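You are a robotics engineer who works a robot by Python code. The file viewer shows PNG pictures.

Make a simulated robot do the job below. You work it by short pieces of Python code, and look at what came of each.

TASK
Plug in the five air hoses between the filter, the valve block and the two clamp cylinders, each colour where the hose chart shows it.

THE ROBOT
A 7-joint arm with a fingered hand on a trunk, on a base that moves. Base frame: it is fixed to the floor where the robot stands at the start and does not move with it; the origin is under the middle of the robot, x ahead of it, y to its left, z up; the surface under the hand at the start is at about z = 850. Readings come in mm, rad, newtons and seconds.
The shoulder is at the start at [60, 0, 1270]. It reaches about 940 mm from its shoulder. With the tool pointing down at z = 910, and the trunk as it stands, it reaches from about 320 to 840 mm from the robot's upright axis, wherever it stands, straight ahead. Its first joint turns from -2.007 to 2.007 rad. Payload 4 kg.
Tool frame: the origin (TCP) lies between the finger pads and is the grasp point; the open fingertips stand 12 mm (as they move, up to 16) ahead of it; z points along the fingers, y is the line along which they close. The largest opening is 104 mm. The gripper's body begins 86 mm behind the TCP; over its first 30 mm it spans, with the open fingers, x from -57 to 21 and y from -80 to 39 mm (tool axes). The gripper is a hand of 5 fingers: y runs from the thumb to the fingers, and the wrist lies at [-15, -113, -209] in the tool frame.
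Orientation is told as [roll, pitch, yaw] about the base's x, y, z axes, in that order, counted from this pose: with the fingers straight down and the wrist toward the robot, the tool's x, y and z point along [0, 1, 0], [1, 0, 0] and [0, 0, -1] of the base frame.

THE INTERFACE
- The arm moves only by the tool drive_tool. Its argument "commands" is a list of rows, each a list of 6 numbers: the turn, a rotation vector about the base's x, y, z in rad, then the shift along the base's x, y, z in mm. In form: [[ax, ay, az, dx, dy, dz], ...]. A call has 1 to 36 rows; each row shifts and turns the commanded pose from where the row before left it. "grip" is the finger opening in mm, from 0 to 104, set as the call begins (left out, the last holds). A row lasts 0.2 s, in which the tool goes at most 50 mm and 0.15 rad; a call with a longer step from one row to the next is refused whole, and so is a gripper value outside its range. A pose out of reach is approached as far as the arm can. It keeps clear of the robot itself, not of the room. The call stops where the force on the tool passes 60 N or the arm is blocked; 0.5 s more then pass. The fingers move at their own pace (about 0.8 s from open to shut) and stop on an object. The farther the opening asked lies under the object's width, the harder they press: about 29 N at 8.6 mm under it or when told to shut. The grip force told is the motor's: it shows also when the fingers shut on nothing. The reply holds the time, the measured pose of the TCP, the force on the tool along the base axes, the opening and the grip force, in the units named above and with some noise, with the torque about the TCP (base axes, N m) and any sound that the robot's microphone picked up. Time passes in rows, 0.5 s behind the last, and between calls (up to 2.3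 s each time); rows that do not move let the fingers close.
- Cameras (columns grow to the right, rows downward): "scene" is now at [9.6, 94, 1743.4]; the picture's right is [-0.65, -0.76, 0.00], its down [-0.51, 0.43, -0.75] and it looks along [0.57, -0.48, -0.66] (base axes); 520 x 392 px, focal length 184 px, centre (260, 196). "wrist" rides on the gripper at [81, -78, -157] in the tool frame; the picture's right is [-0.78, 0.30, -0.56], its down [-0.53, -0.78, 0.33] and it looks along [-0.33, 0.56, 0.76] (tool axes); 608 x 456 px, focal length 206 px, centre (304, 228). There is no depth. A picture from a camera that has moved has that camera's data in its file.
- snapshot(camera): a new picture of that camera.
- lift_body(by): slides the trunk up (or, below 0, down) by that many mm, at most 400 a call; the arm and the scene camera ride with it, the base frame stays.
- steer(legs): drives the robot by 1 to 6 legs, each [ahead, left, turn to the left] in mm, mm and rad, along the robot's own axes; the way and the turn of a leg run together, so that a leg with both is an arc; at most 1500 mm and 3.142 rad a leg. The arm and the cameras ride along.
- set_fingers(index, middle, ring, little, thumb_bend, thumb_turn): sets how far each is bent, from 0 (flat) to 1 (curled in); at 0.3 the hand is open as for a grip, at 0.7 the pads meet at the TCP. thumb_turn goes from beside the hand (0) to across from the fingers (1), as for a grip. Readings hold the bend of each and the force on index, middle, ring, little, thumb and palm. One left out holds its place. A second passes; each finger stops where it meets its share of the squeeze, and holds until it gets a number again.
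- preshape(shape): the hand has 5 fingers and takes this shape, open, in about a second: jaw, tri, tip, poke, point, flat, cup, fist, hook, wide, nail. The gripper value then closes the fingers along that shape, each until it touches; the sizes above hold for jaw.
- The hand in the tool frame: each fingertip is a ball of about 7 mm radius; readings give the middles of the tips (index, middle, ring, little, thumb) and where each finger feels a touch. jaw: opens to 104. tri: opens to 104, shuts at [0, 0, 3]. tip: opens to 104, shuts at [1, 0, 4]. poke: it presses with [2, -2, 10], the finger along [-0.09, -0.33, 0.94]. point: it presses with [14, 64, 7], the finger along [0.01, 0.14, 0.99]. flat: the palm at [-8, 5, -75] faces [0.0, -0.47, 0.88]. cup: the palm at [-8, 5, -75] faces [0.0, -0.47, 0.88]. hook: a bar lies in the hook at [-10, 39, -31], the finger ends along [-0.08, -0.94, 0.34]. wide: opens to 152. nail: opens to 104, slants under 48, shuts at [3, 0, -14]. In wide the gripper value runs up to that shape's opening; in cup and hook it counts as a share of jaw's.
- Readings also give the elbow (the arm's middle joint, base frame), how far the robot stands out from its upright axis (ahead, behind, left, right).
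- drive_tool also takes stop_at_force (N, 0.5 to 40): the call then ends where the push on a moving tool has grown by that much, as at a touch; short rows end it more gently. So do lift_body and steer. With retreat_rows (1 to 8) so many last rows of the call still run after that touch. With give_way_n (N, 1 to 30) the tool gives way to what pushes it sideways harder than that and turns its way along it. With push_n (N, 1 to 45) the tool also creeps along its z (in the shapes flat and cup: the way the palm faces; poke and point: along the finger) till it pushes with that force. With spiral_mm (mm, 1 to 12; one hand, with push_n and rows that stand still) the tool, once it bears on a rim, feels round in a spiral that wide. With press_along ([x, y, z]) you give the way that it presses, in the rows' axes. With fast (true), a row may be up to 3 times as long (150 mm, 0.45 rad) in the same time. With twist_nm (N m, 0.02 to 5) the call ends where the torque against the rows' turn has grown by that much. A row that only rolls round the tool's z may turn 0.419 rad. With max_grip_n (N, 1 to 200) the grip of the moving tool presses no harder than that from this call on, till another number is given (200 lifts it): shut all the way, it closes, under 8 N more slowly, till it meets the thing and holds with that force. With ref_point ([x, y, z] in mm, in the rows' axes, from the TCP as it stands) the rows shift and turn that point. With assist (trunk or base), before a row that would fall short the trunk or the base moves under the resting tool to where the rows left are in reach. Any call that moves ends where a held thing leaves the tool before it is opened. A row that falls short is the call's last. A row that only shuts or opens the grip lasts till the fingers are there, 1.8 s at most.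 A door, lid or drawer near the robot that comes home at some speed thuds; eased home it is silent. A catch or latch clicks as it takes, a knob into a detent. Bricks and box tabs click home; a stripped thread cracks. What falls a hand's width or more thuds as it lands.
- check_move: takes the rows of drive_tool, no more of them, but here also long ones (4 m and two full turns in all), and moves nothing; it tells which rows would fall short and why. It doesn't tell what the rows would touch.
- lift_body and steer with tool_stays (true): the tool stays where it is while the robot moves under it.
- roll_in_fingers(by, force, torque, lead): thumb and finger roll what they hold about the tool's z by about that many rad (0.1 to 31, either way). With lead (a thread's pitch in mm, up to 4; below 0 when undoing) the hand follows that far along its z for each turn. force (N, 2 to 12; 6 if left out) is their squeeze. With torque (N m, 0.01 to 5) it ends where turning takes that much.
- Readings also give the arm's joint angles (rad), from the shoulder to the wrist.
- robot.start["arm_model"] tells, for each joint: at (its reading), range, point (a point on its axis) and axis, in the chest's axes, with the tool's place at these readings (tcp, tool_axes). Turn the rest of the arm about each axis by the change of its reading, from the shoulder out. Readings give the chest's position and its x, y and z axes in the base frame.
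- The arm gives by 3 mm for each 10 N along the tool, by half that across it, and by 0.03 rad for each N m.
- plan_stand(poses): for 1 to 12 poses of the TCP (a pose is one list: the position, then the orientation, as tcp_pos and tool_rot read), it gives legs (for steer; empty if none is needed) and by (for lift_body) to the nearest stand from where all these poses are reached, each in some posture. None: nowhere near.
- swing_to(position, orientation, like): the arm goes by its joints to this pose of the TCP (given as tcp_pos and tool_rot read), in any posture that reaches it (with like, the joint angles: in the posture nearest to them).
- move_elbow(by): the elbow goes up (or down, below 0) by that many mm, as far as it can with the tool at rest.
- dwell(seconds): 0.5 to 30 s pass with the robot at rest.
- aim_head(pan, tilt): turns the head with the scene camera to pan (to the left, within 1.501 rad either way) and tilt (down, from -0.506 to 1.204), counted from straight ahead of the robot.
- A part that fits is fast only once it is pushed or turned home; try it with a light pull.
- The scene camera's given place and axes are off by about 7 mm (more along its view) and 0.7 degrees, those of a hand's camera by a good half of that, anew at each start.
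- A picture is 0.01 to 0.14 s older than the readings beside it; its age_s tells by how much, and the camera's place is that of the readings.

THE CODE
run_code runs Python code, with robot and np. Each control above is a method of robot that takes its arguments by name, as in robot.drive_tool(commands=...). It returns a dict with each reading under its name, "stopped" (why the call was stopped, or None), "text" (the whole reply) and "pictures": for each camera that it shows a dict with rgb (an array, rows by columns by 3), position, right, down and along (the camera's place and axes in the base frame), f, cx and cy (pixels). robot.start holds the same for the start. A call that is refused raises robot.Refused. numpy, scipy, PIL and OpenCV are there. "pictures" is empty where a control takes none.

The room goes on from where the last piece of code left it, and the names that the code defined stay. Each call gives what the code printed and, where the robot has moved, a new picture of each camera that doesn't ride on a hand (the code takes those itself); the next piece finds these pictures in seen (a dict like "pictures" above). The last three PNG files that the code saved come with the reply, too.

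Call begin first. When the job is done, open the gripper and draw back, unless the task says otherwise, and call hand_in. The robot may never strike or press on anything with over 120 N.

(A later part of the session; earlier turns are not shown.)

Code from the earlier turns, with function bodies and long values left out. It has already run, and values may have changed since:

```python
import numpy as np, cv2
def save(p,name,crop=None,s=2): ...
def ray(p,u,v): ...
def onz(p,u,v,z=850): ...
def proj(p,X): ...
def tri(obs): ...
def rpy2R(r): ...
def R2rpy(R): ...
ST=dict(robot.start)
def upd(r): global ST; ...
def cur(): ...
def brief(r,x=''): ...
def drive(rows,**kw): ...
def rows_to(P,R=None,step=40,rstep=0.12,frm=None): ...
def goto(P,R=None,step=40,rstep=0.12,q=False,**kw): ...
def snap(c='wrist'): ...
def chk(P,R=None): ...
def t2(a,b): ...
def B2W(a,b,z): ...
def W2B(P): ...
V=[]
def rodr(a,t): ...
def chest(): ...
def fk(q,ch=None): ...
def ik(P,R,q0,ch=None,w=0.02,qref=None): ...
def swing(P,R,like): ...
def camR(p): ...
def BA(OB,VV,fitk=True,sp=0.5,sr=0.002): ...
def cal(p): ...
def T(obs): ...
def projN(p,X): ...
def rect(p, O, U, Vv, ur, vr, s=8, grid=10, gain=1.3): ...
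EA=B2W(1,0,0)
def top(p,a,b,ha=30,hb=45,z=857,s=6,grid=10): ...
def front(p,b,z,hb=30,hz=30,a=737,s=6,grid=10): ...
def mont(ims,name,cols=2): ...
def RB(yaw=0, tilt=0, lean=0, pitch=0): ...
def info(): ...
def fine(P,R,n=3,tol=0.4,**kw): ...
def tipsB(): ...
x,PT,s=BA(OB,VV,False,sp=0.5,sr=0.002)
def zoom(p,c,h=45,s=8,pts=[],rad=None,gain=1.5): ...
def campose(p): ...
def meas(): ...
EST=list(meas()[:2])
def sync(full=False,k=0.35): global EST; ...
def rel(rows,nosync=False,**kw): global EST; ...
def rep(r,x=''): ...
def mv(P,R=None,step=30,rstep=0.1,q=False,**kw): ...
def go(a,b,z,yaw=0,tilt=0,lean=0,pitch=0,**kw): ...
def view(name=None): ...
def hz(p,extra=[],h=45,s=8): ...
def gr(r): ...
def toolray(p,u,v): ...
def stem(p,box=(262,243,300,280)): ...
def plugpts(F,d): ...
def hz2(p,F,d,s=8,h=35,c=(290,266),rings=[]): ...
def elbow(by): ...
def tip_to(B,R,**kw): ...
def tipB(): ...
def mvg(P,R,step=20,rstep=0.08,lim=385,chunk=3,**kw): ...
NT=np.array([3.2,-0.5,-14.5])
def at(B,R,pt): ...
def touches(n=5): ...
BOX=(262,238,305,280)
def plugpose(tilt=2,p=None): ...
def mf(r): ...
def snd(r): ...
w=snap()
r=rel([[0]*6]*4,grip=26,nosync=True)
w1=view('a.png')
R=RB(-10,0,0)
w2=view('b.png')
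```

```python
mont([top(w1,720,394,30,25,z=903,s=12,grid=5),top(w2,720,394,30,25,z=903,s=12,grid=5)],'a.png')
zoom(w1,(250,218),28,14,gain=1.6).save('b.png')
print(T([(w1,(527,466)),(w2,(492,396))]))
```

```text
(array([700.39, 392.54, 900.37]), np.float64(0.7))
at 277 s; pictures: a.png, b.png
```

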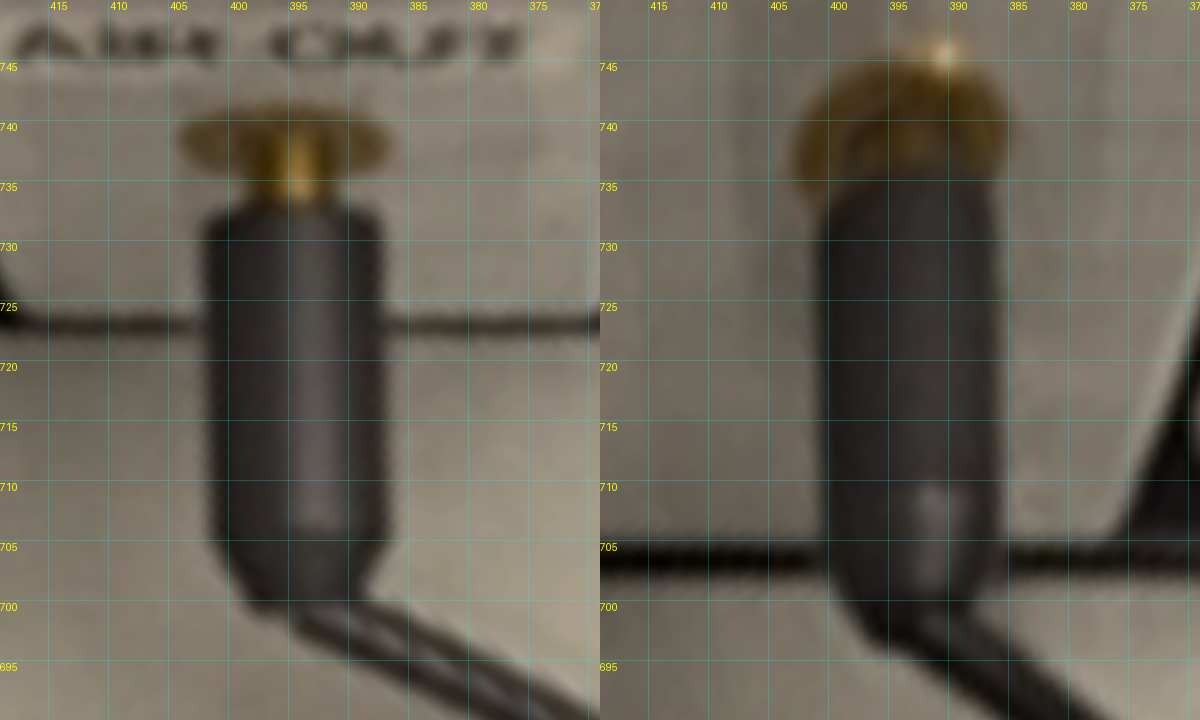

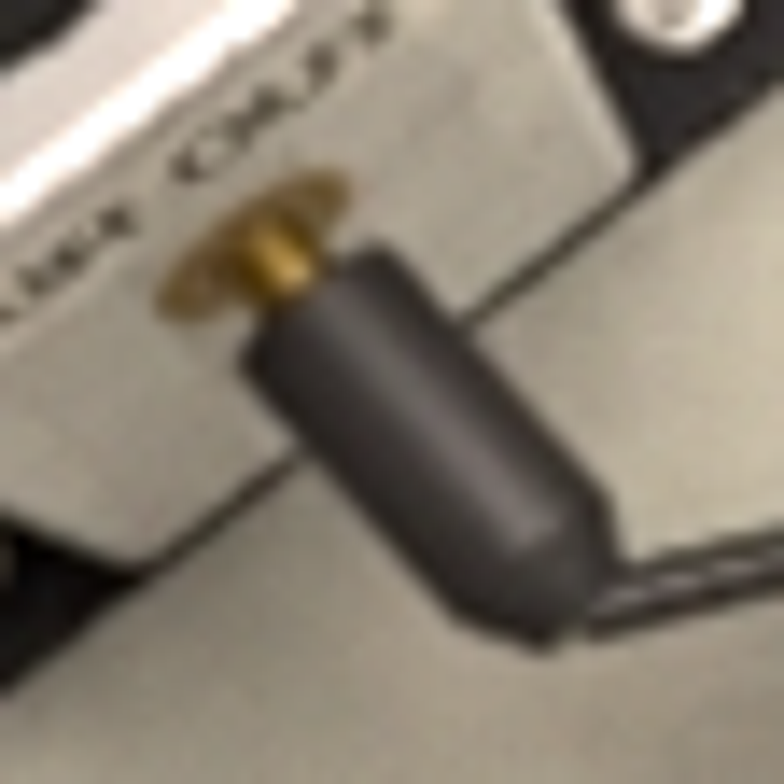

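```python
R=RB(-60,30,-20); mvg(B2W(640,375,960),R)
r=upd(robot.preshape(shape='poke')); print(r['fingertips'],r['width']); r=rel([[0]*6]*3,grip=0,max_grip_n=200); print(r['fingertips'],r['bend'])
PK=np.array(r['fingertips'][0])
R=RB(-90,40,-20); mvg(at((670,393.8,930),R,PK),R); mv(at((678,393.8,902),R,PK),R,step=8); print(tipsB())
w=view('b.png'); hz(w).save('a.png')
```

```text
B [638.4 375.6 959.6] F_B [-0.1  0.1  0.4] w 26.5 gf 0.1 ff [0.0, 0.1, 0.0, 0.0, 0.0, 0.0]  
  B [638.39 375.63 959.6 ] q [-0.4   0.91  0.1   1.84  1.37 -0.39  0.3 ] elbow [ 404.  275. 1485.] wrist [ 514.  358. 1162.]
[[2.6, 3.5, 4.6], [-9.3, -3.0, -44.7], [-24.3, -6.8, -52.7], [-38.1, -7.4, -56.0], [11.7, 1.1, -37.3]] 0.0
[[3.5, -1.0, 3.0], [-8.9, -4.8, -46.6], [-24.5, -7.4, -55.3], [-37.3, -9.0, -62.1], [5.7, -2.9, -40.3]] [0.71, 0.93, 0.95, 0.96, 1.0, 1.0]
 B [664.6 393.6 929.1] F_B [-0.9  0.2 -0.3] w 0.0 gf 0.1 ff [0.0, 0.1, 0.1, 0.0, 0.0, 0.1]  
  B [664.64 393.63 929.1 ] q [-0.53  1.11  0.15  1.6   1.7  -0.76  0.63] elbow [ 420.  329. 1425.] wrist [ 519.  449. 1110.]
 B [675.  392.1 903.1] F_B [-0.1 -0.2  0.7] w 0.0 gf 0.1 ff [0.0, 0.0, 0.0, 0.0, 0.0, 0.0]  
[[679.72 391.77 902.92]
 [638.13 386.56 932.86]
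 [620.6  390.2  930.55]
 [606.44 392.77 928.23]
 [653.35 383.18 936.53]]
at 292 s; pictures: scene, b.png, a.png
```

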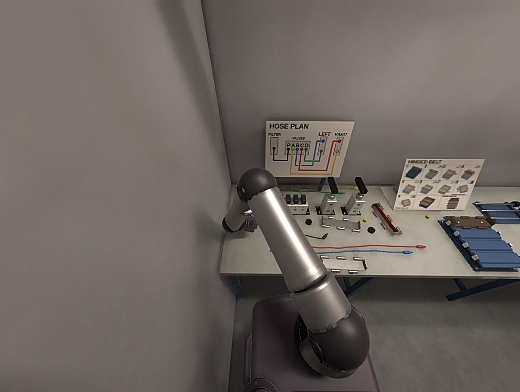

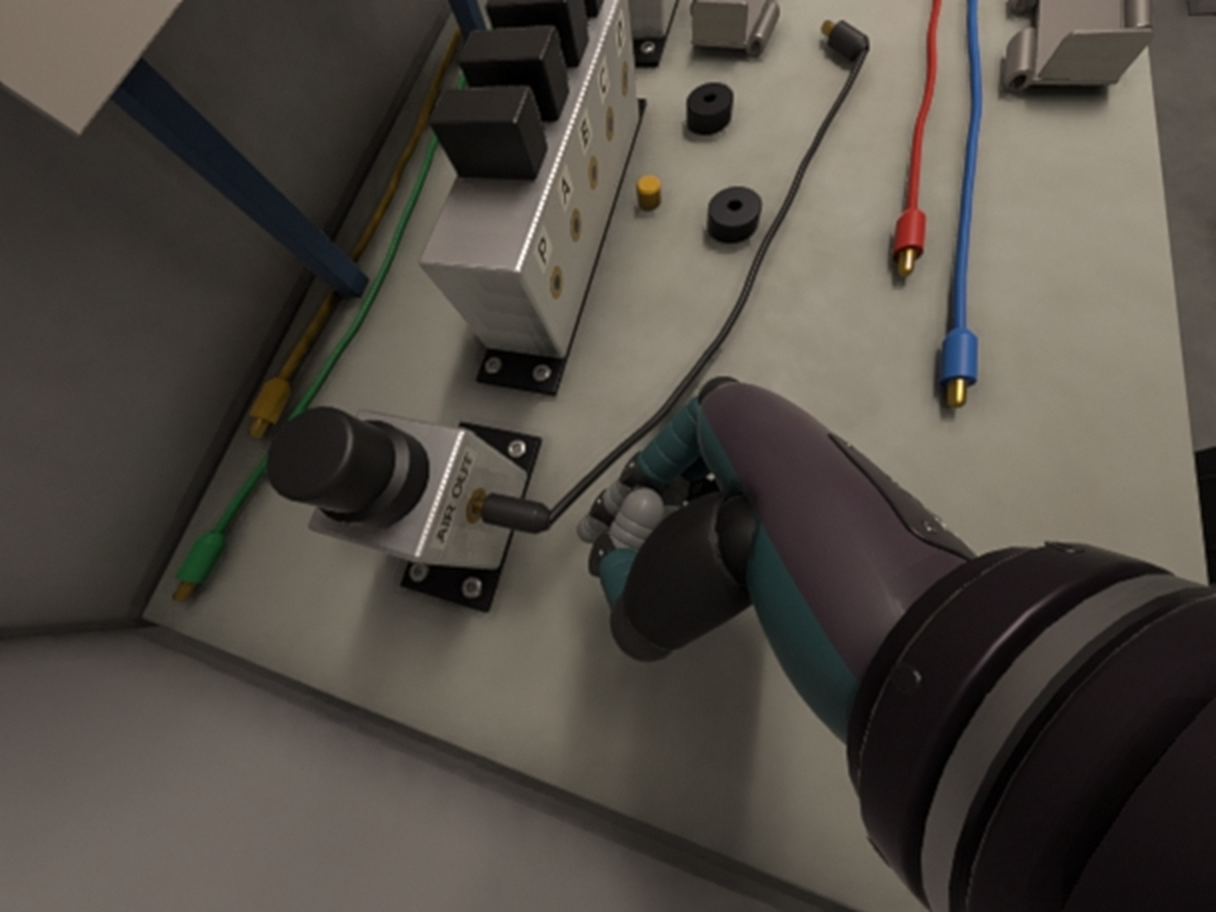

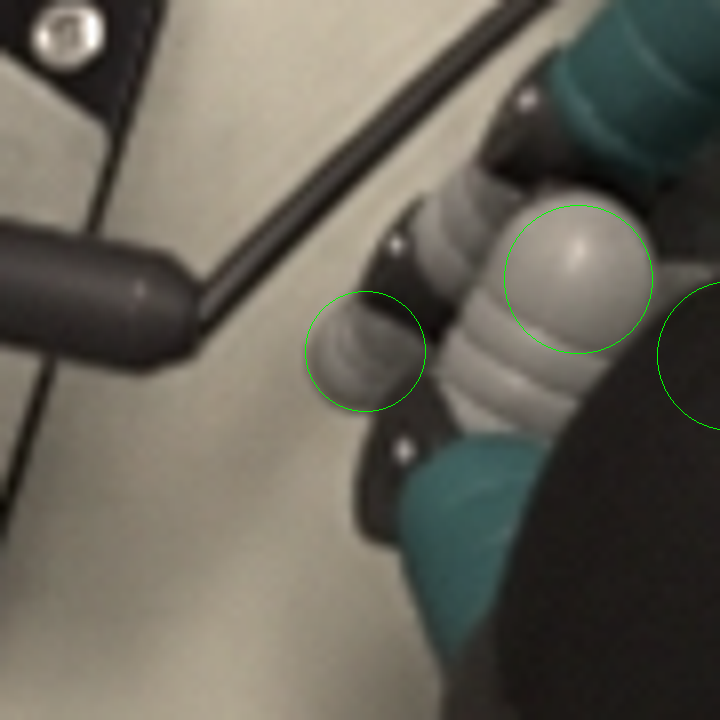

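```python
def ptB(r,pt): return W2B(np.array(r['tcp_pos'])+rpy2R(r['tool_rot'])@np.array(pt))
mv(at((686,393.8,902),R,PK),R,step=4,stop_at_force=3)
ims=[]
for i in range(30):
    r=rel([[0,0,0,*(EA*1.5)]]+[[0]*6]*2,nosync=True)
    t=r.get('touch'); 
    print(i,'ball',ptB(r,r['fingertips'][0]).round(1),'F',mf(r).round(1),'tip',r['fingertips'][0],r['finger forces'][0],t[0] if t else None,snd(r),r['stopped'])
    if i%4==0: ims.append(zoom(snap(),(280,260),35,5))
    if mf(r)[0]<-30 or r['stopped'] or snd(r) or ptB(r,r['fingertips'][0])[0]>703: break
ims.append(zoom(snap(),(280,260),35,5)); mont(ims,'a.png',3)
```

```text
B [681.9 392.5 902.3] F_B [ 0.4  0.1 -0.3] w 0.0 gf 0.1 ff [0.0, 0.0, 0.0, 0.0, 0.1, 0.1]  
0 ball [688.2 392.  902.5] F [ 0.1  0.1 -0.1] tip [3.6, 0.4, 3.1] 0.0 None [] None
1 ball [687.7 392.8 901.5] F [0.2 0.2 0.2] tip [1.1, -0.1, 3.1] 0.0 None [] None
2 ball [689.4 393.4 901.6] F [-0.9 -0.3  0.4] tip [1.1, -0.1, 3.1] 0.0 None [] None
3 ball [690.4 394.6 899.6] F [-2.4  0.   0.2] tip [1.1, -0.1, 3.1] 0.1 None [] None
4 ball [690.9 394.6 899.5] F [-4.1  0.1 -0.3] tip [1.1, -0.1, 3.1] 0.5 [7.2, 0.1, 7.3] [] None
5 ball [691.3 392.1 897.1] F [-5.4  0.4  0.7] tip [0.9, 2.4, 4.2] 1.5 [5.4, 2.7, 7.4] [] None
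6 ball [693.4 391.9 899.3] F [-7.2  0.4  0.8] tip [1.8, 1.5, 3.2] 2.8 [6.2, 1.3, 6.0] [] None
7 ball [692.9 394.1 899.9] F [-10.  -1.  -0.] tip [2.4, -0.6, 3.1] 4.4 [5.6, -0.8, 5.4] [] None
8 ball [692.3 394.2 899.8] F [-11.5  -0.3   0.6] tip [1.8, -0.7, 2.3] 5.6 [5.8, 0.0, 6.7] [] None
9 ball [694.4 392.6 898.5] F [-13.4  -0.2  -0.2] tip [2.4, 1.4, 4.2] 7.6 [6.5, 1.5, 7.2] [] None
10 ball [694.6 392.4 898.5] F [-15.4  -0.1   0. ] tip [2.4, 1.4, 4.2] 9.2 [6.2, 0.7, 5.5] [] None
11 ball [694.4 391.9 897.7] F [-17.6  -0.4  -0.1] tip [2.4, 1.4, 4.2] 11.0 [5.9, 0.2, 4.7] [] None
12 ball [693.8 392.7 898.6] F [-20.   -1.2   0.3] tip [2.0, 0.3, 3.1] 13.1 [5.8, -0.8, 5.4] [] None
13 ball [696.2 392.3 898.5] F [-22.8  -0.9   0.3] tip [2.0, 0.3, 3.1] 16.4 [5.6, -0.4, 5.3] [] None
14 ball [696.6 394.  899. ] F [-25.1  -1.7   0.7] tip [2.2, -1.3, 3.1] 18.4 [6.0, -0.6, 5.2] [] None
15 ball [697.1 392.9 897.2] F [-27.2  -0.3   1.5] tip [2.1, 0.9, 3.1] 20.3 [4.7, 0.7, 4.9] [] None
16 ball [697.3 392.9 897.1] F [-29.4  -0.4   0.7] tip [2.1, 0.9, 3.1] 22.7 [5.0, 1.1, 5.2] [] None
17 ball [700.6 394.6 900.7] F [-30.   -2.3   0.1] tip [2.5, -3.8, 1.4] 20.4 [6.6, -3.7, 3.9] ['heard: snap'] None
at 309 s; pictures: scene, a.png
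```

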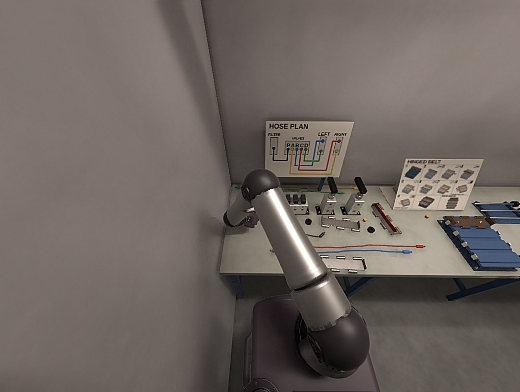

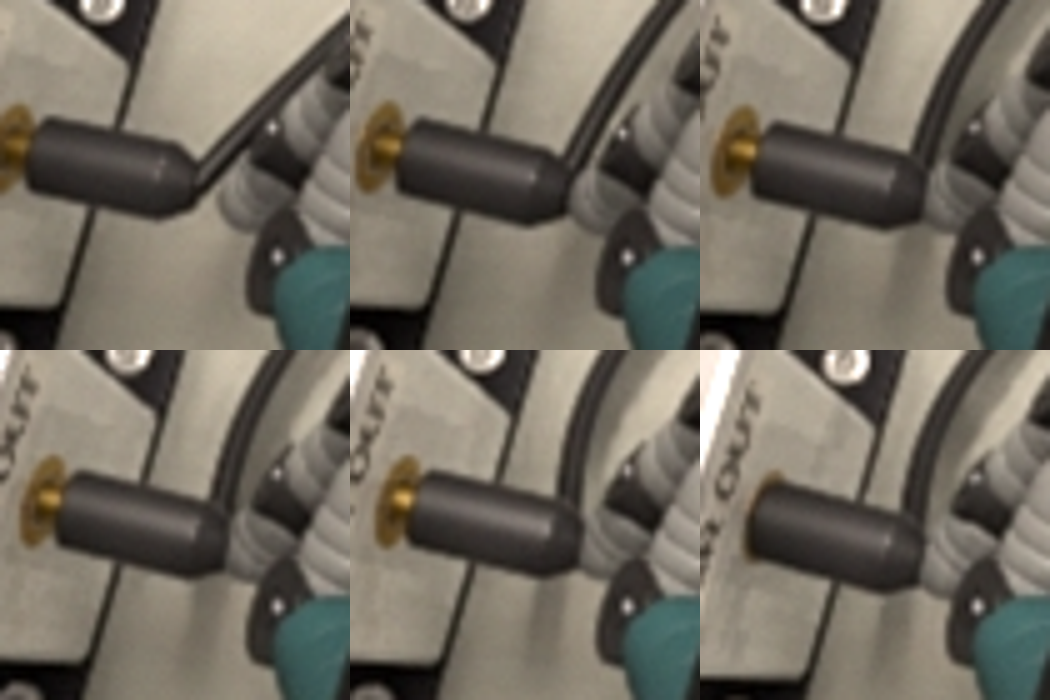

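```python
r=rel([[0,0,0,*(-EA*6)]]*7+[[0]*6],nosync=True); rep(r); sync(True)
w=view(); zoom(w,(250,255),35,10).save('a.png')
R=RB(-90,25,-30); mvg(B2W(620,260,980),R); w=view('b.png')
print('r1',proj(cal(w),PT['r1'])*2,'r2',proj(cal(w),PT['r2'])*2)
top(w,620,150,130,200,z=858.5,s=3,grid=20).save('c.png')
```

```text
B [667.1 394.2 900.7] F_B [ 0.  -0.1 -0.3] w 0.0 gf 0.1 ff [0.0, 0.0, 0.0, 0.0, 0.0, 0.1]  
 B [620.1 259.  980.9] F_B [ 0.9  0.1 -0.3] w 0.0 gf 0.0 ff [0.0, 0.1, 0.1, 0.0, 0.0, 0.1]  
  B [620.07 259.03 980.9 ] q [-0.09  0.79  0.19  1.97  1.75 -0.36  0.2 ] elbow [ 397.  190. 1521.] wrist [ 518.  265. 1198.]
r1 [613.96 372.13] r2 [615.95 235.32]
at 315 s; pictures: scene, a.png, b.png, c.png
```

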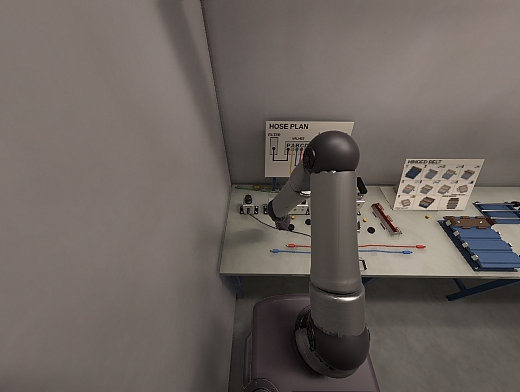

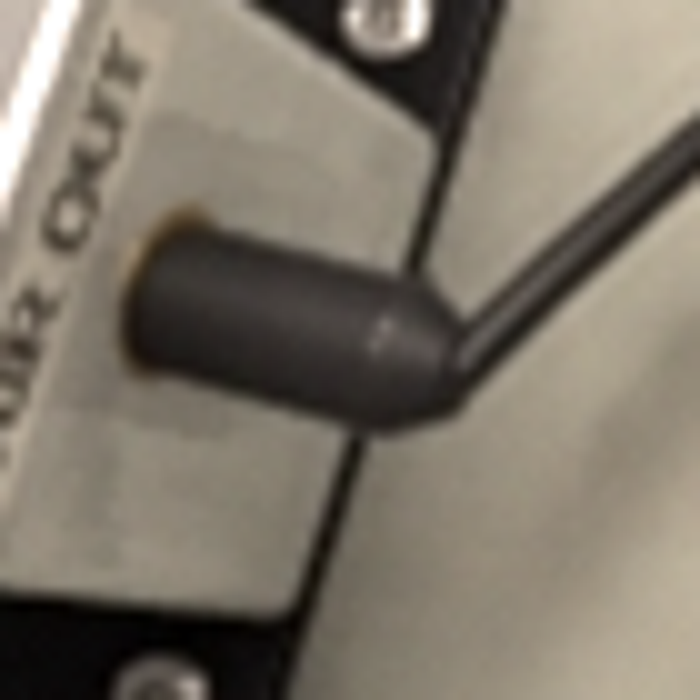

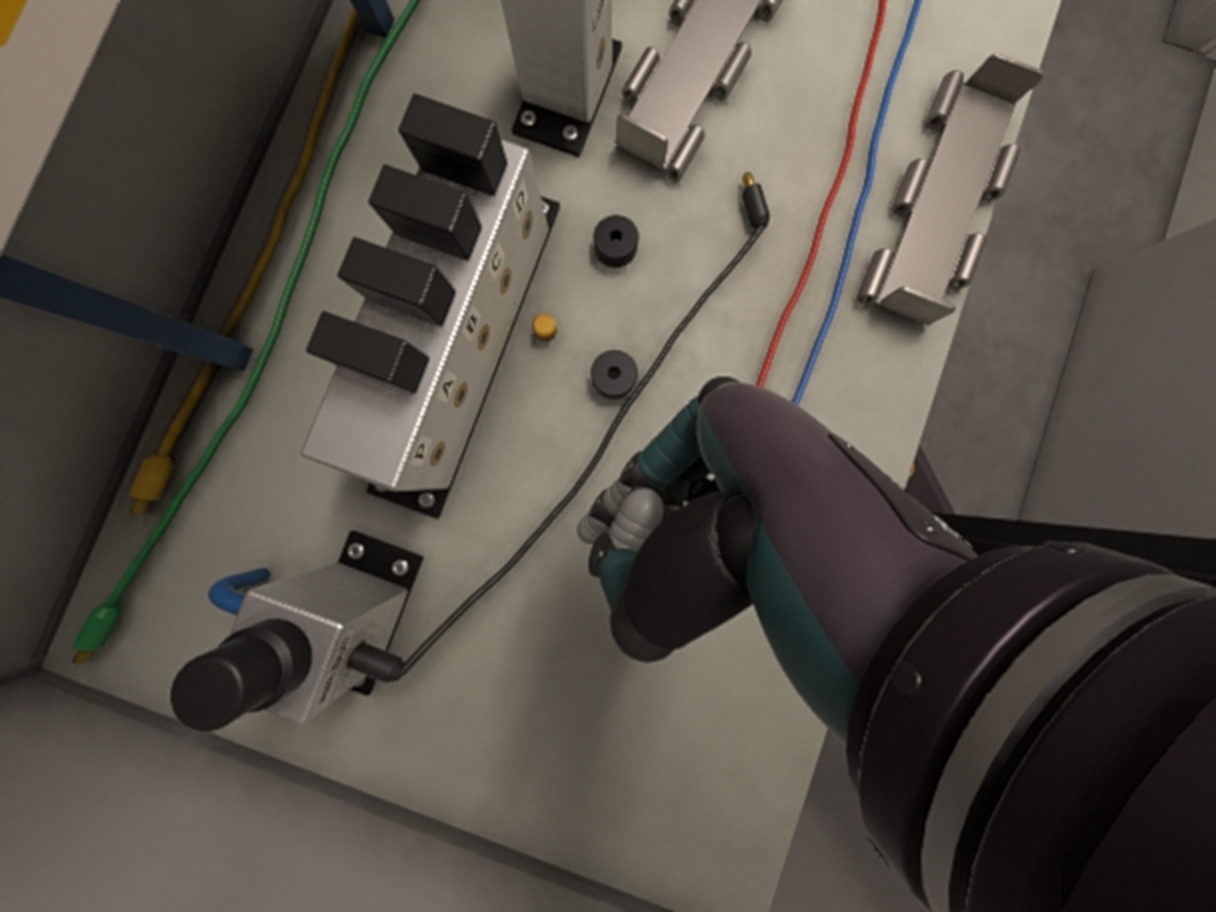

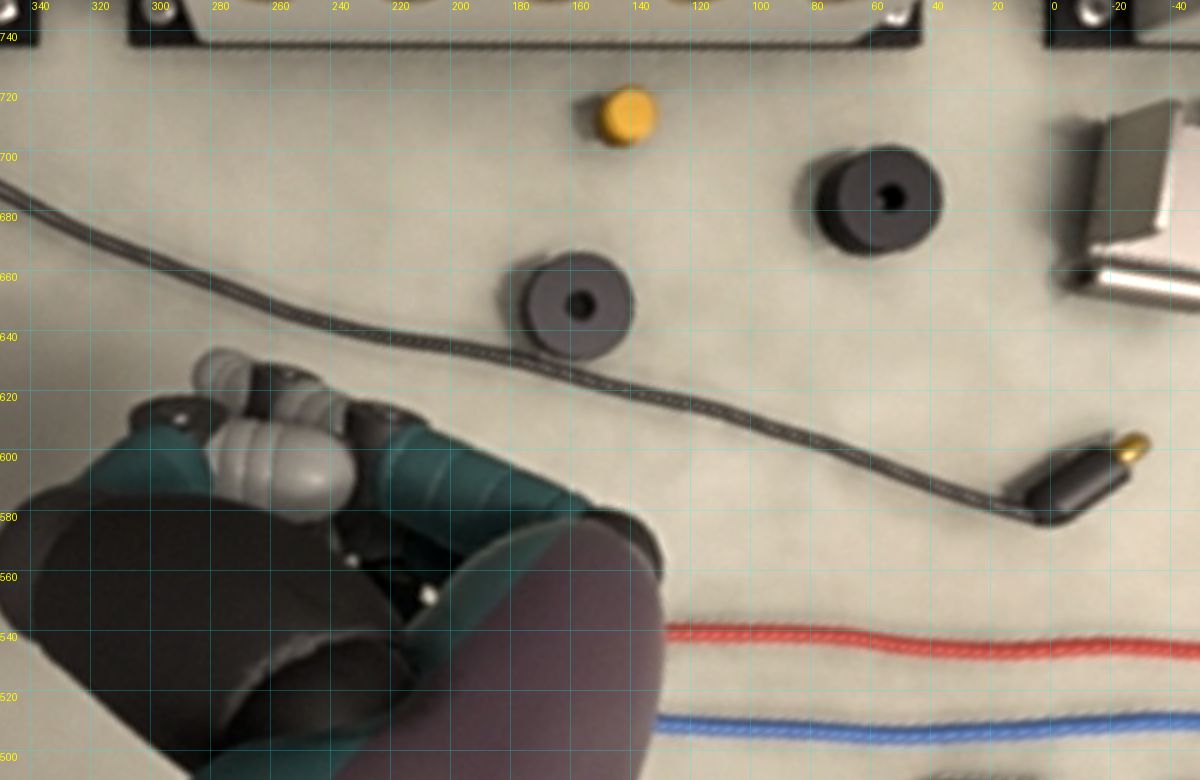

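```python
def chkpath(WP):
    frm=EST; rows=[]
    for P,R in WP:
        rows+=rows_to(P,R,150,0.5,frm=frm); frm=(P,R)
    r=robot.check_move(commands=[[float(x) for x in row] for row in rows]); print(len(rows),r['text'].split('\nfingertips')[0])
def wp(a,b,z,yaw,tilt=0,lean=0,pt=NT):
    R=RB(yaw,tilt,lean); return at((a,b,z),R,pt),R
r=upd(robot.preshape(shape='nail')); rel([[0]*6]*2,grip=28)
chkpath([wp(590,0,960,-148),wp(590,-10,858,-148),wp(580,10,950,-148),wp(560,120,1000,-120,0,-20),wp(570,230,1000,-100,0,-30),wp(720,258,900,-90,2,-30)])
for W in [wp(590,-10,858,-148),wp(720,258,900,-90,2,-30)]:
    for q0 in ([0,1,0,1.5,0,.6,1.5],[0,1,0,1.5,2,-.6,0]):
        q,e=ik(*W,q0); print(q,e)
```

```text
10 every row is in reach
[-0.06  1.42 -0.43  1.19  0.05  1.08  2.43] 0.02936048186065358
[ 0.31  1.37  0.19  1.19  2.46 -1.19 -0.32] 0.031068311026437503
[-0.24  1.22 -0.12  1.23 -0.01  0.69  1.8 ] 0.014123576305738393
[ 0.13  1.29  0.51  1.23  2.27 -0.84 -0.88] 0.03946699150124988
at 318 s; pictures: scene
```

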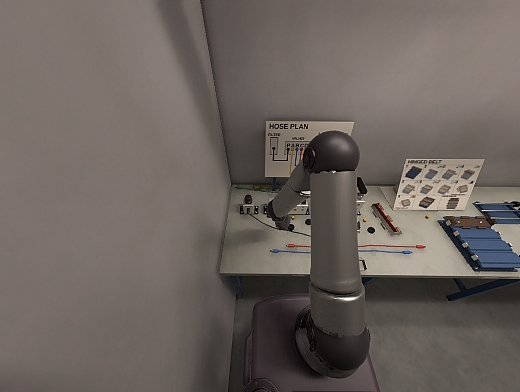

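```python
mvg(*wp(570,40,990,-130),step=30,chunk=8)
mvg(*wp(585,-5,930,-148),chunk=8)
mvg(*wp(590,-10,895,-148),chunk=8)
w=view('b.png'); top(w,590,-12,z=858.7,s=10,grid=5).save('a.png')
```

```text
B [567.9  42.4 974.2] F_B [ 0.4 -0.6 -0.1] w 27.6 gf 0.1 ff [0.0, 0.0, 0.1, 0.0, 0.0, 0.0]  
  B [567.89  42.38 974.2 ] q [ 0.25  0.97  0.25  1.6   2.36 -1.18 -0.4 ] elbow [ 430.   97. 1470.] wrist [ 630.  139. 1183.]
 B [583.9  -3.6 914.9] F_B [-0.8 -0.2  0.2] w 27.6 gf 0.0 ff [0.0, 0.0, 0.1, 0.0, 0.0, 0.0]  
  B [583.93  -3.59 914.9 ] q [ 0.33  1.19  0.22  1.34  2.47 -1.24 -0.33] elbow [ 459.   63. 1405.] wrist [ 671.   70. 1125.]
 B [585.5  -8.2 878.4] F_B [-0.8  1.1 -1.1] w 27.6 gf 0.0 ff [0.0, 0.0, 0.0, 0.0, 0.0, 0.0]  
  B [585.51  -8.17 878.4 ] q [ 0.32  1.28  0.2   1.26  2.47 -1.22 -0.33] elbow [ 470.   63. 1372.] wrist [ 675.   65. 1089.]
at 326 s; pictures: scene, b.png, a.png
```

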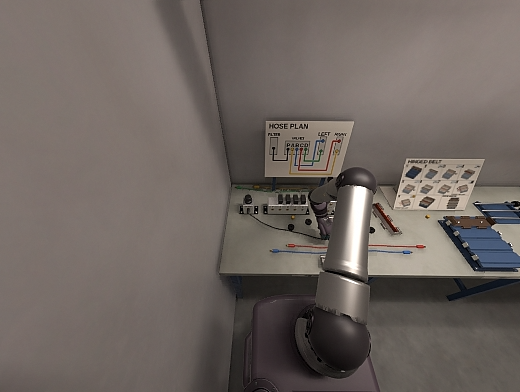

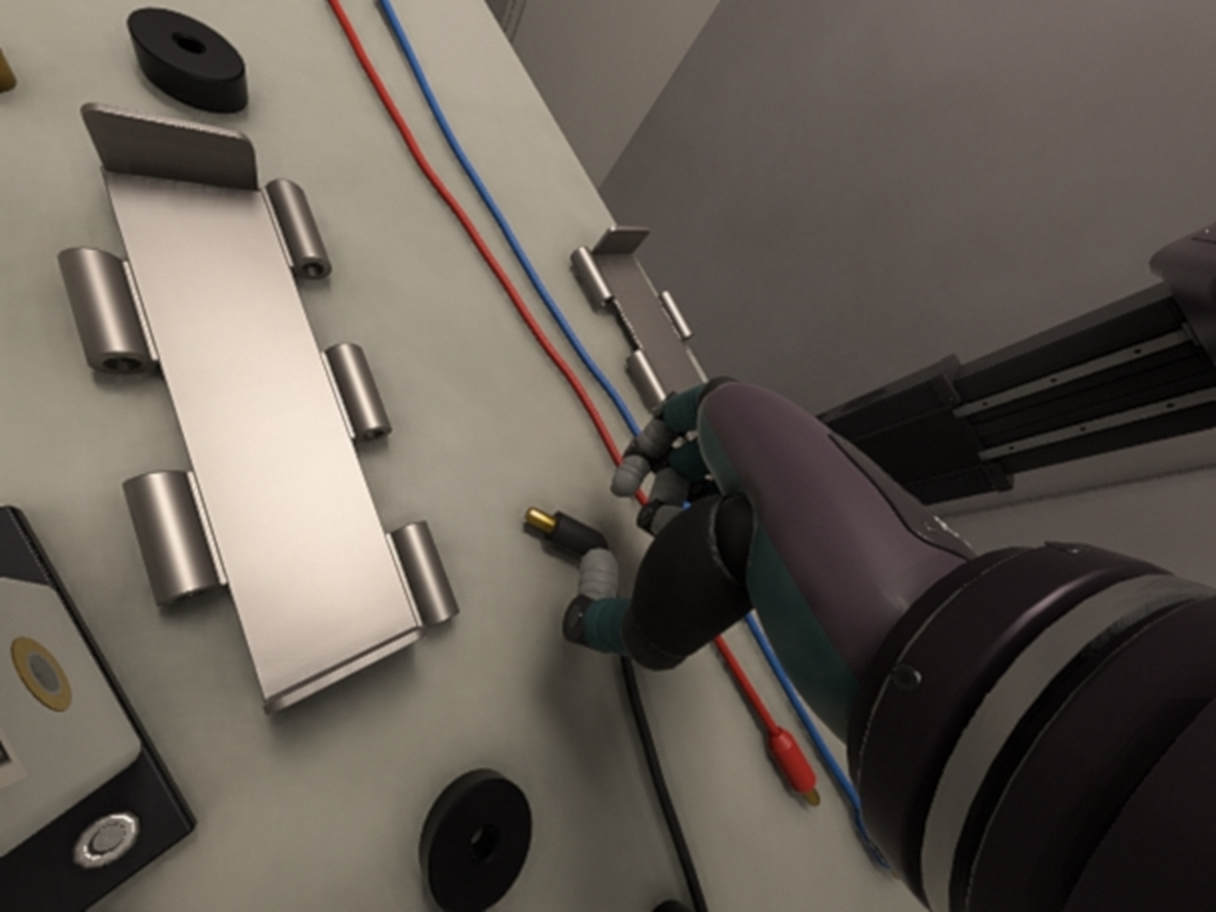

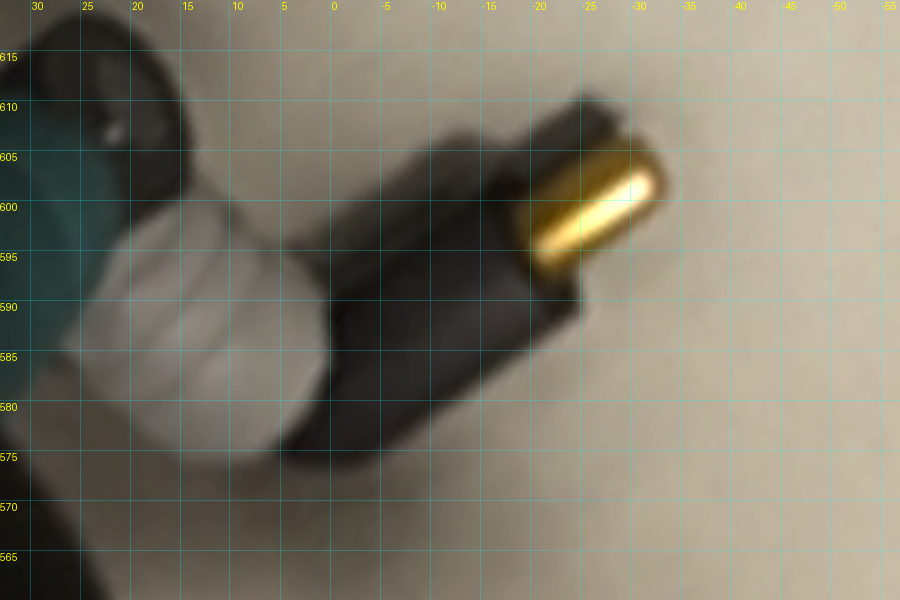

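```python
def pick(fa,fb,yaw,back=15,tilt=0,lean=0,f=14,z0=866):
    d=np.array([-np.sin(np.radians(yaw)),np.cos(np.radians(yaw))]); a,b=np.array([fa,fb])-back*d
    mv(*wp(a,b,z0+14,yaw,tilt,lean),step=10,q=True)
    mv(*wp(a,b,z0,yaw,tilt,lean),step=5,stop_at_force=3)
    r=rel([[0,0,0,0,0,-1]]*14,stop_at_force=3); rep(r); print(tipsB()[[0,4]])
    ims=[hz(view(),s=5)]
    r=rel([[0]*6]*6,grip=0,max_grip_n=5,push_n=3,press_along=[0,0,-1]); gr(r); ims.append(hz(view(),s=5))
    r=rel([[0,0,0,0,0,6]]*2+[[0]*6]); gr(r)
    r=rel([[0]*6]*3,grip=0,max_grip_n=f); gr(r); w=view(); ims.append(hz(w,s=5)); print('stem',stem(w,BOX))
    mont(ims,'a.png',3)
pick(595.8,-20.8,-145)
```

```text
B [584.9  -5.9 851.7] F_B [0.4 0.2 0.2] w 27.6 gf 0.1 ff [0.1, 0.0, 0.1, 0.0, 0.0, 0.0]  
 B [586.6  -6.1 844.4] F_B [-0.5 -0.1  2.6] w 27.9 gf 0.0 ff [1.5, 0.0, 0.1, 0.0, 0.0, 0.0] STOP: stopped in row 12: the force on the tool changed by as much as was asked; the commanded pose now lies on the row's line, as far along as the tool got 
[[571.1  -20.12 858.56]
 [605.48   5.91 859.53]]
334.5 w 11.4 gf 5.1 ff [7.4, 0.1, 6.4] tips [[3.4, 12.9, -13.7], [-9.8, -3.1, -57.0], [3.3, -14.6, -15.5]] touch [[3.3, 8.8, -12.2], None, None, None, [2.1, -8.9, -14.2]]
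335.7 w 11.0 gf 4.9 ff [4.6, 0.0, 4.6] tips [[3.4, 12.9, -13.7], [-9.8, -3.1, -57.0], [3.3, -14.6, -15.5]] touch [[3.3, 6.4, -13.7], None, None, None, [3.2, -8.4, -14.2]]
336.4 w 9.2 gf 14.4 ff [13.9, 0.1, 13.7] tips [[2.8, 11.3, -13.8], [-9.1, -3.0, -58.0], [2.9, -13.7, -15.4]] touch [[3.3, 6.9, -14.1], None, None, None, [2.6, -9.8, -14.8]]
stem (array([285.89, 251.35]), np.float64(129.3125))
at 337 s; pictures: scene, a.png
```

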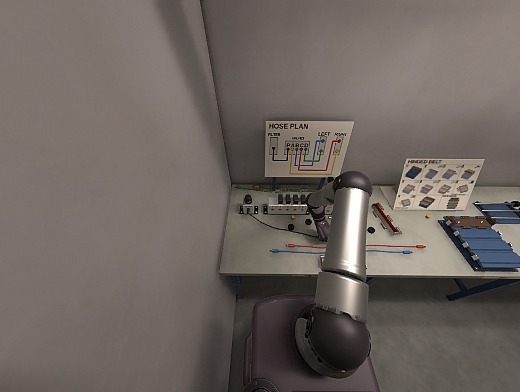

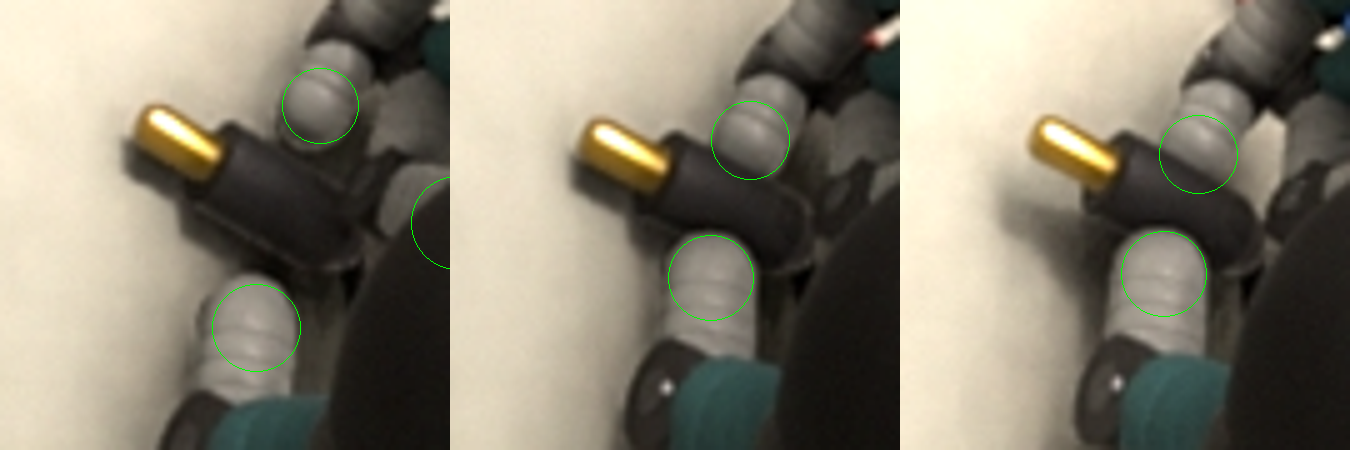

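```python
wa=V[-1]
mv(*wp(570,30,920,-140),step=12)
mv(*wp(545,120,990,-125,0,-15),step=15); gr(ST); view('a.png')
mvg(*wp(555,235,1000,-100,0,-25),step=15,chunk=8); gr(ST); w=view('b.png'); print(stem(w,BOX))
S=snap('scene'); save(S,'c.png',(210,160,370,290),6)
```

```text
B [567.4  32.4 907.5] F_B [0.1 0.2 0.1] w 8.8 gf 14.4 ff [14.2, 0.1, 0.0, 0.0, 13.8, 0.0]  
 B [543.8 124.4 975.2] F_B [ 0.3  0.3 -0.6] w 8.8 gf 14.2 ff [13.8, 0.0, 0.1, 0.0, 13.5, 0.0]  
340.7 w 8.8 gf 14.2 ff [13.8, 0.0, 13.5] tips [[2.4, 10.8, -12.8], [-8.3, -3.5, -59.0], [0.8, -13.4, -14.9]] touch [[3.2, 7.3, -13.9], None, None, None, [2.9, -9.4, -15.1]]
 B [553.2 242.7 986.1] F_B [-0.6 -0.2  0.2] w 8.8 gf 14.4 ff [13.7, 0.1, 0.0, 0.1, 13.5, 0.0]  
  B [553.21 242.67 986.1 ] q [ 0.2   0.81  0.53  1.91  2.28 -0.78 -0.48] elbow [ 398.  117. 1514.] wrist [ 542.  260. 1224.]
343.5 w 8.8 gf 14.4 ff [13.7, 0.1, 13.5] tips [[2.4, 10.8, -12.8], [-8.3, -3.5, -59.0], [0.8, -13.4, -14.9]] touch [[3.5, 7.1, -14.6], None, None, None, [3.1, -9.1, -14.6]]
(array([284.87, 252.3 ]), np.float64(120.5625))
at 344 s; pictures: scene, a.png, b.png, c.png
```

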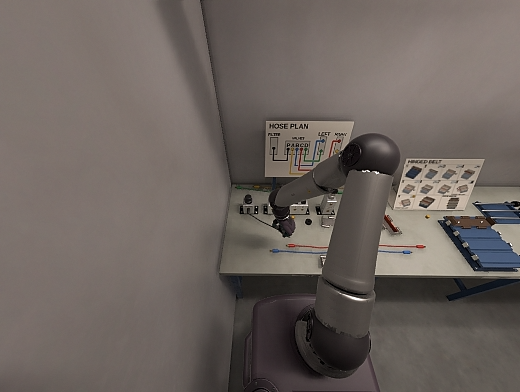

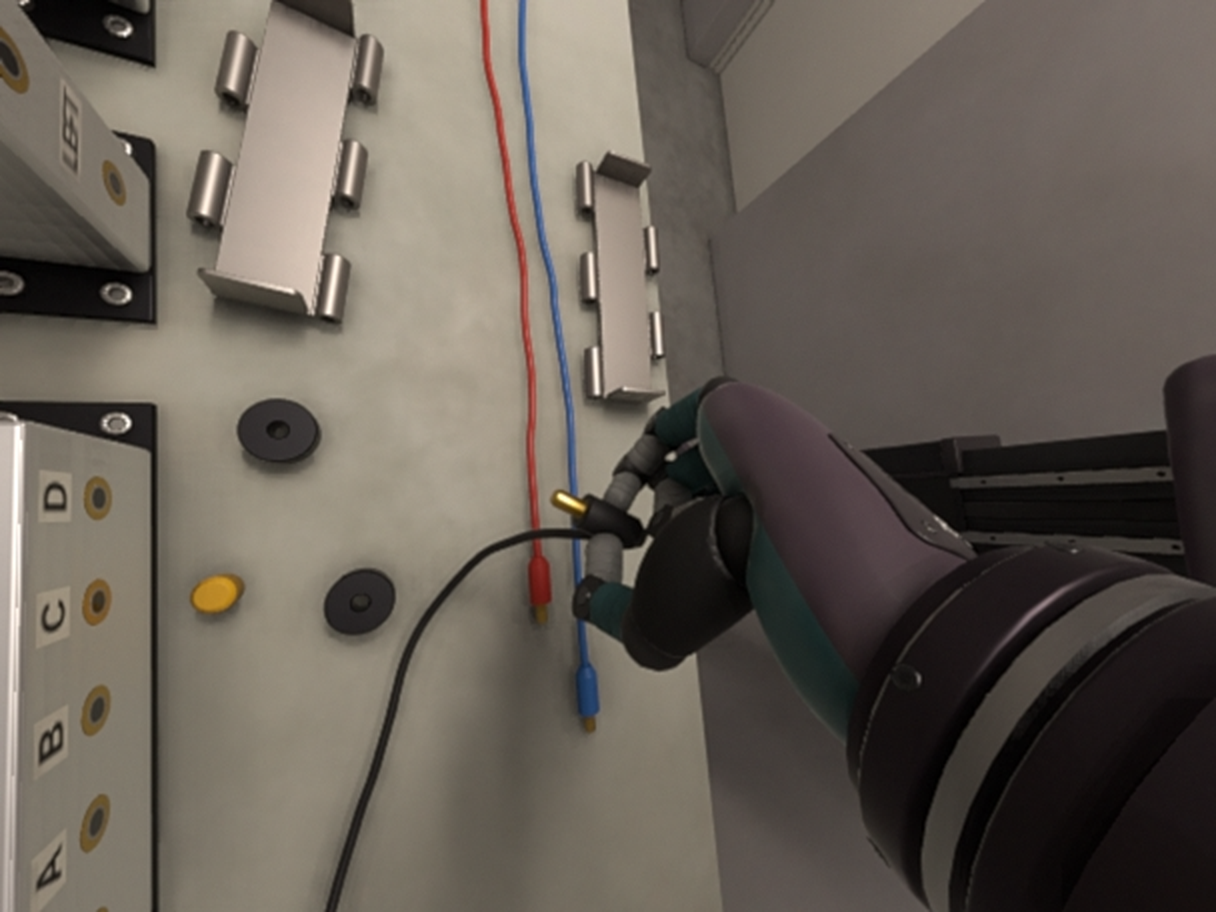

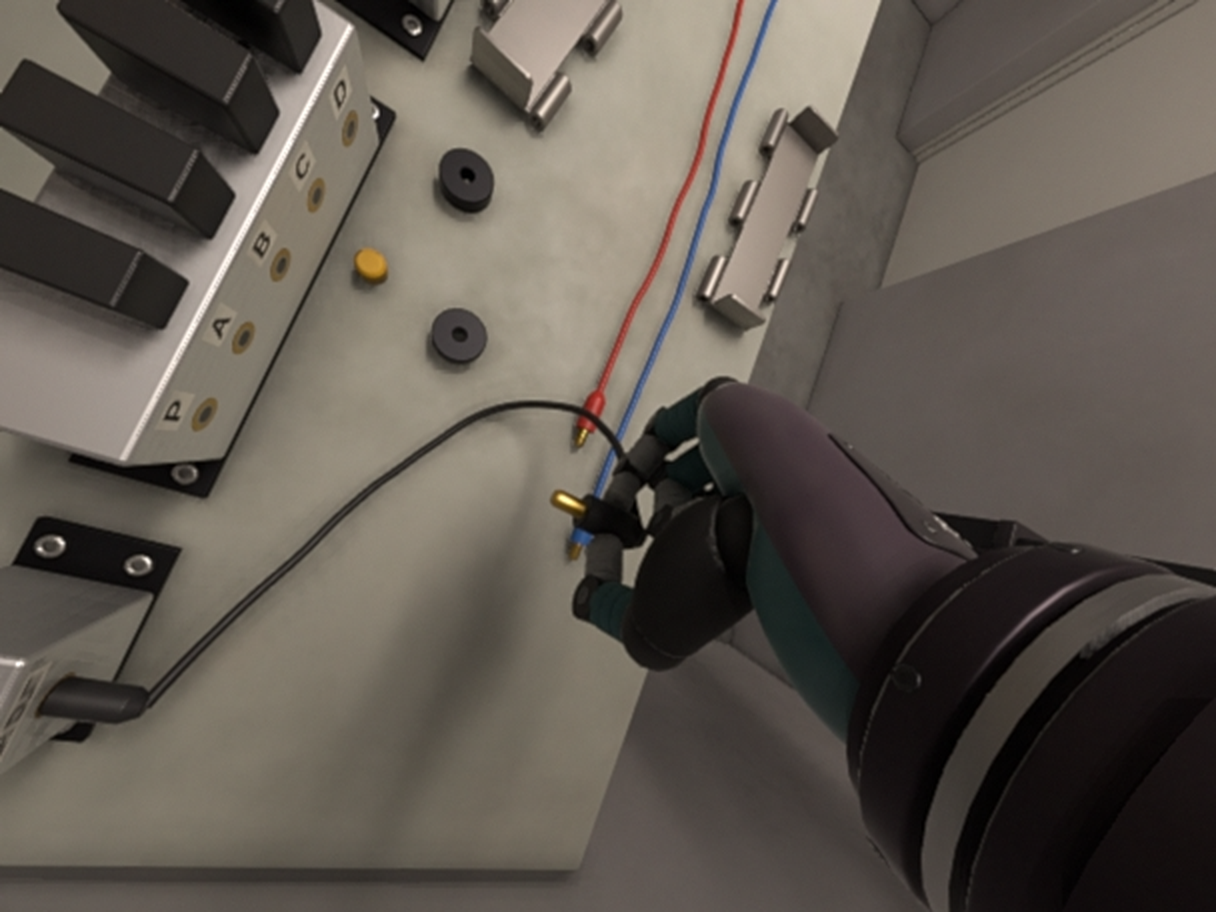

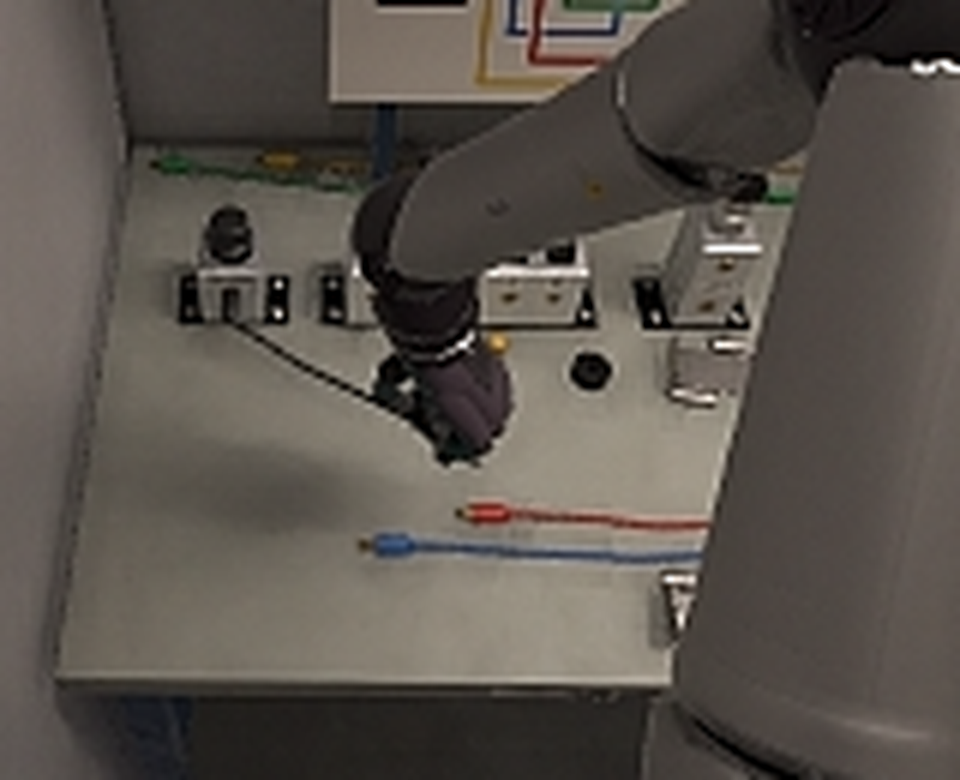

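```python
mvg(*wp(510,300,1130,-95,0,-30),step=15,chunk=8); gr(ST)
mvg(*wp(500,390,1130,-90,0,-30),step=15,chunk=8); gr(ST); view('a.png')
mvg(*wp(480,330,990,-90,0,-30),step=15,chunk=8)
mvg(*wp(530,262,930,-90,0,-30),step=15,chunk=8); view('b.png')
mvg(*wp(660,258,905,-90,0,-30),step=15,chunk=8); gr(ST); w=view('c.png'); print(stem(w,BOX))
```

```text
B [ 507.2  308.4 1118. ] F_B [-1.1 -0.  -0.8] w 8.8 gf 13.6 ff [13.3, 0.0, 0.0, 0.1, 13.2, 0.0]  
  B [ 507.15  308.38 1118.  ] q [ 0.31  0.47  0.83  2.    2.59 -0.96 -0.66] elbow [ 299.  118. 1586.] wrist [ 494.  305. 1356.]
347.8 w 8.8 gf 13.6 ff [13.3, 0.0, 13.2] tips [[2.9, 10.6, -14.0], [-8.3, -3.5, -59.0], [2.8, -14.0, -15.0]] touch [[3.3, 7.4, -13.5], None, None, None, [2.9, -8.8, -15.4]]
 B [ 497.   395.7 1116.3] F_B [ 0.1  0.2 -0.1] w 8.8 gf 14.3 ff [13.3, 0.0, 0.1, 0.0, 13.2, 0.0]  
  B [ 497.01  395.66 1116.3 ] q [ 0.09  0.56  0.85  1.9   2.54 -1.02 -0.51] elbow [ 336.  151. 1570.] wrist [ 484.  392. 1355.]
350.7 w 8.8 gf 14.3 ff [13.3, 0.0, 13.2] tips [[2.9, 10.6, -14.0], [-8.3, -3.5, -59.0], [2.8, -14.0, -15.0]] touch [[3.2, 6.7, -14.2], None, None, None, [2.9, -8.7, -15.1]]
 B [476.5 337.4 978.2] F_B [ 0.5 -0.3 -0.1] w 8.4 gf 14.4 ff [13.6, 0.0, 0.1, 0.1, 13.5, 0.1]  
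  B [476.5  337.37 978.2 ] q [ 0.01  0.78  0.56  2.08  2.21 -0.64 -0.3 ] elbow [ 398.  166. 1522.] wrist [ 460.  332. 1217.]
 B [527.5 267.5 917.5] F_B [-0.5 -0.1 -0.6] w 8.4 gf 13.9 ff [13.7, 0.0, 0.0, 0.0, 13.4, 0.0]  
  B [527.53 267.5  917.5 ] q [ 0.11  0.95  0.42  1.96  2.08 -0.54 -0.43] elbow [ 432.  134. 1475.] wrist [ 510.  263. 1155.]
 B [657.1 265.8 894.2] F_B [-0.7  0.1 -0.6] w 8.4 gf 14.1 ff [13.6, 0.1, 0.1, 0.1, 13.3, 0.0]  
  B [657.07 265.82 894.2 ] q [ 0.17  1.2   0.52  1.48  2.2  -0.78 -0.75] elbow [ 470.  113. 1401.] wrist [ 641.  259. 1130.]
361.4 w 8.4 gf 14.1 ff [13.6, 0.1, 13.3] tips [[2.8, 9.0, -14.0], [-8.3, -3.5, -59.0], [2.7, -15.3, -15.0]] touch [[2.5, 5.3, -15.1], None, None, None, [3.2, -8.3, -14.5]]
(array([283.  , 250.44]), np.float64(133.0))
at 362 s; pictures: scene, a.png, b.png, c.png
```

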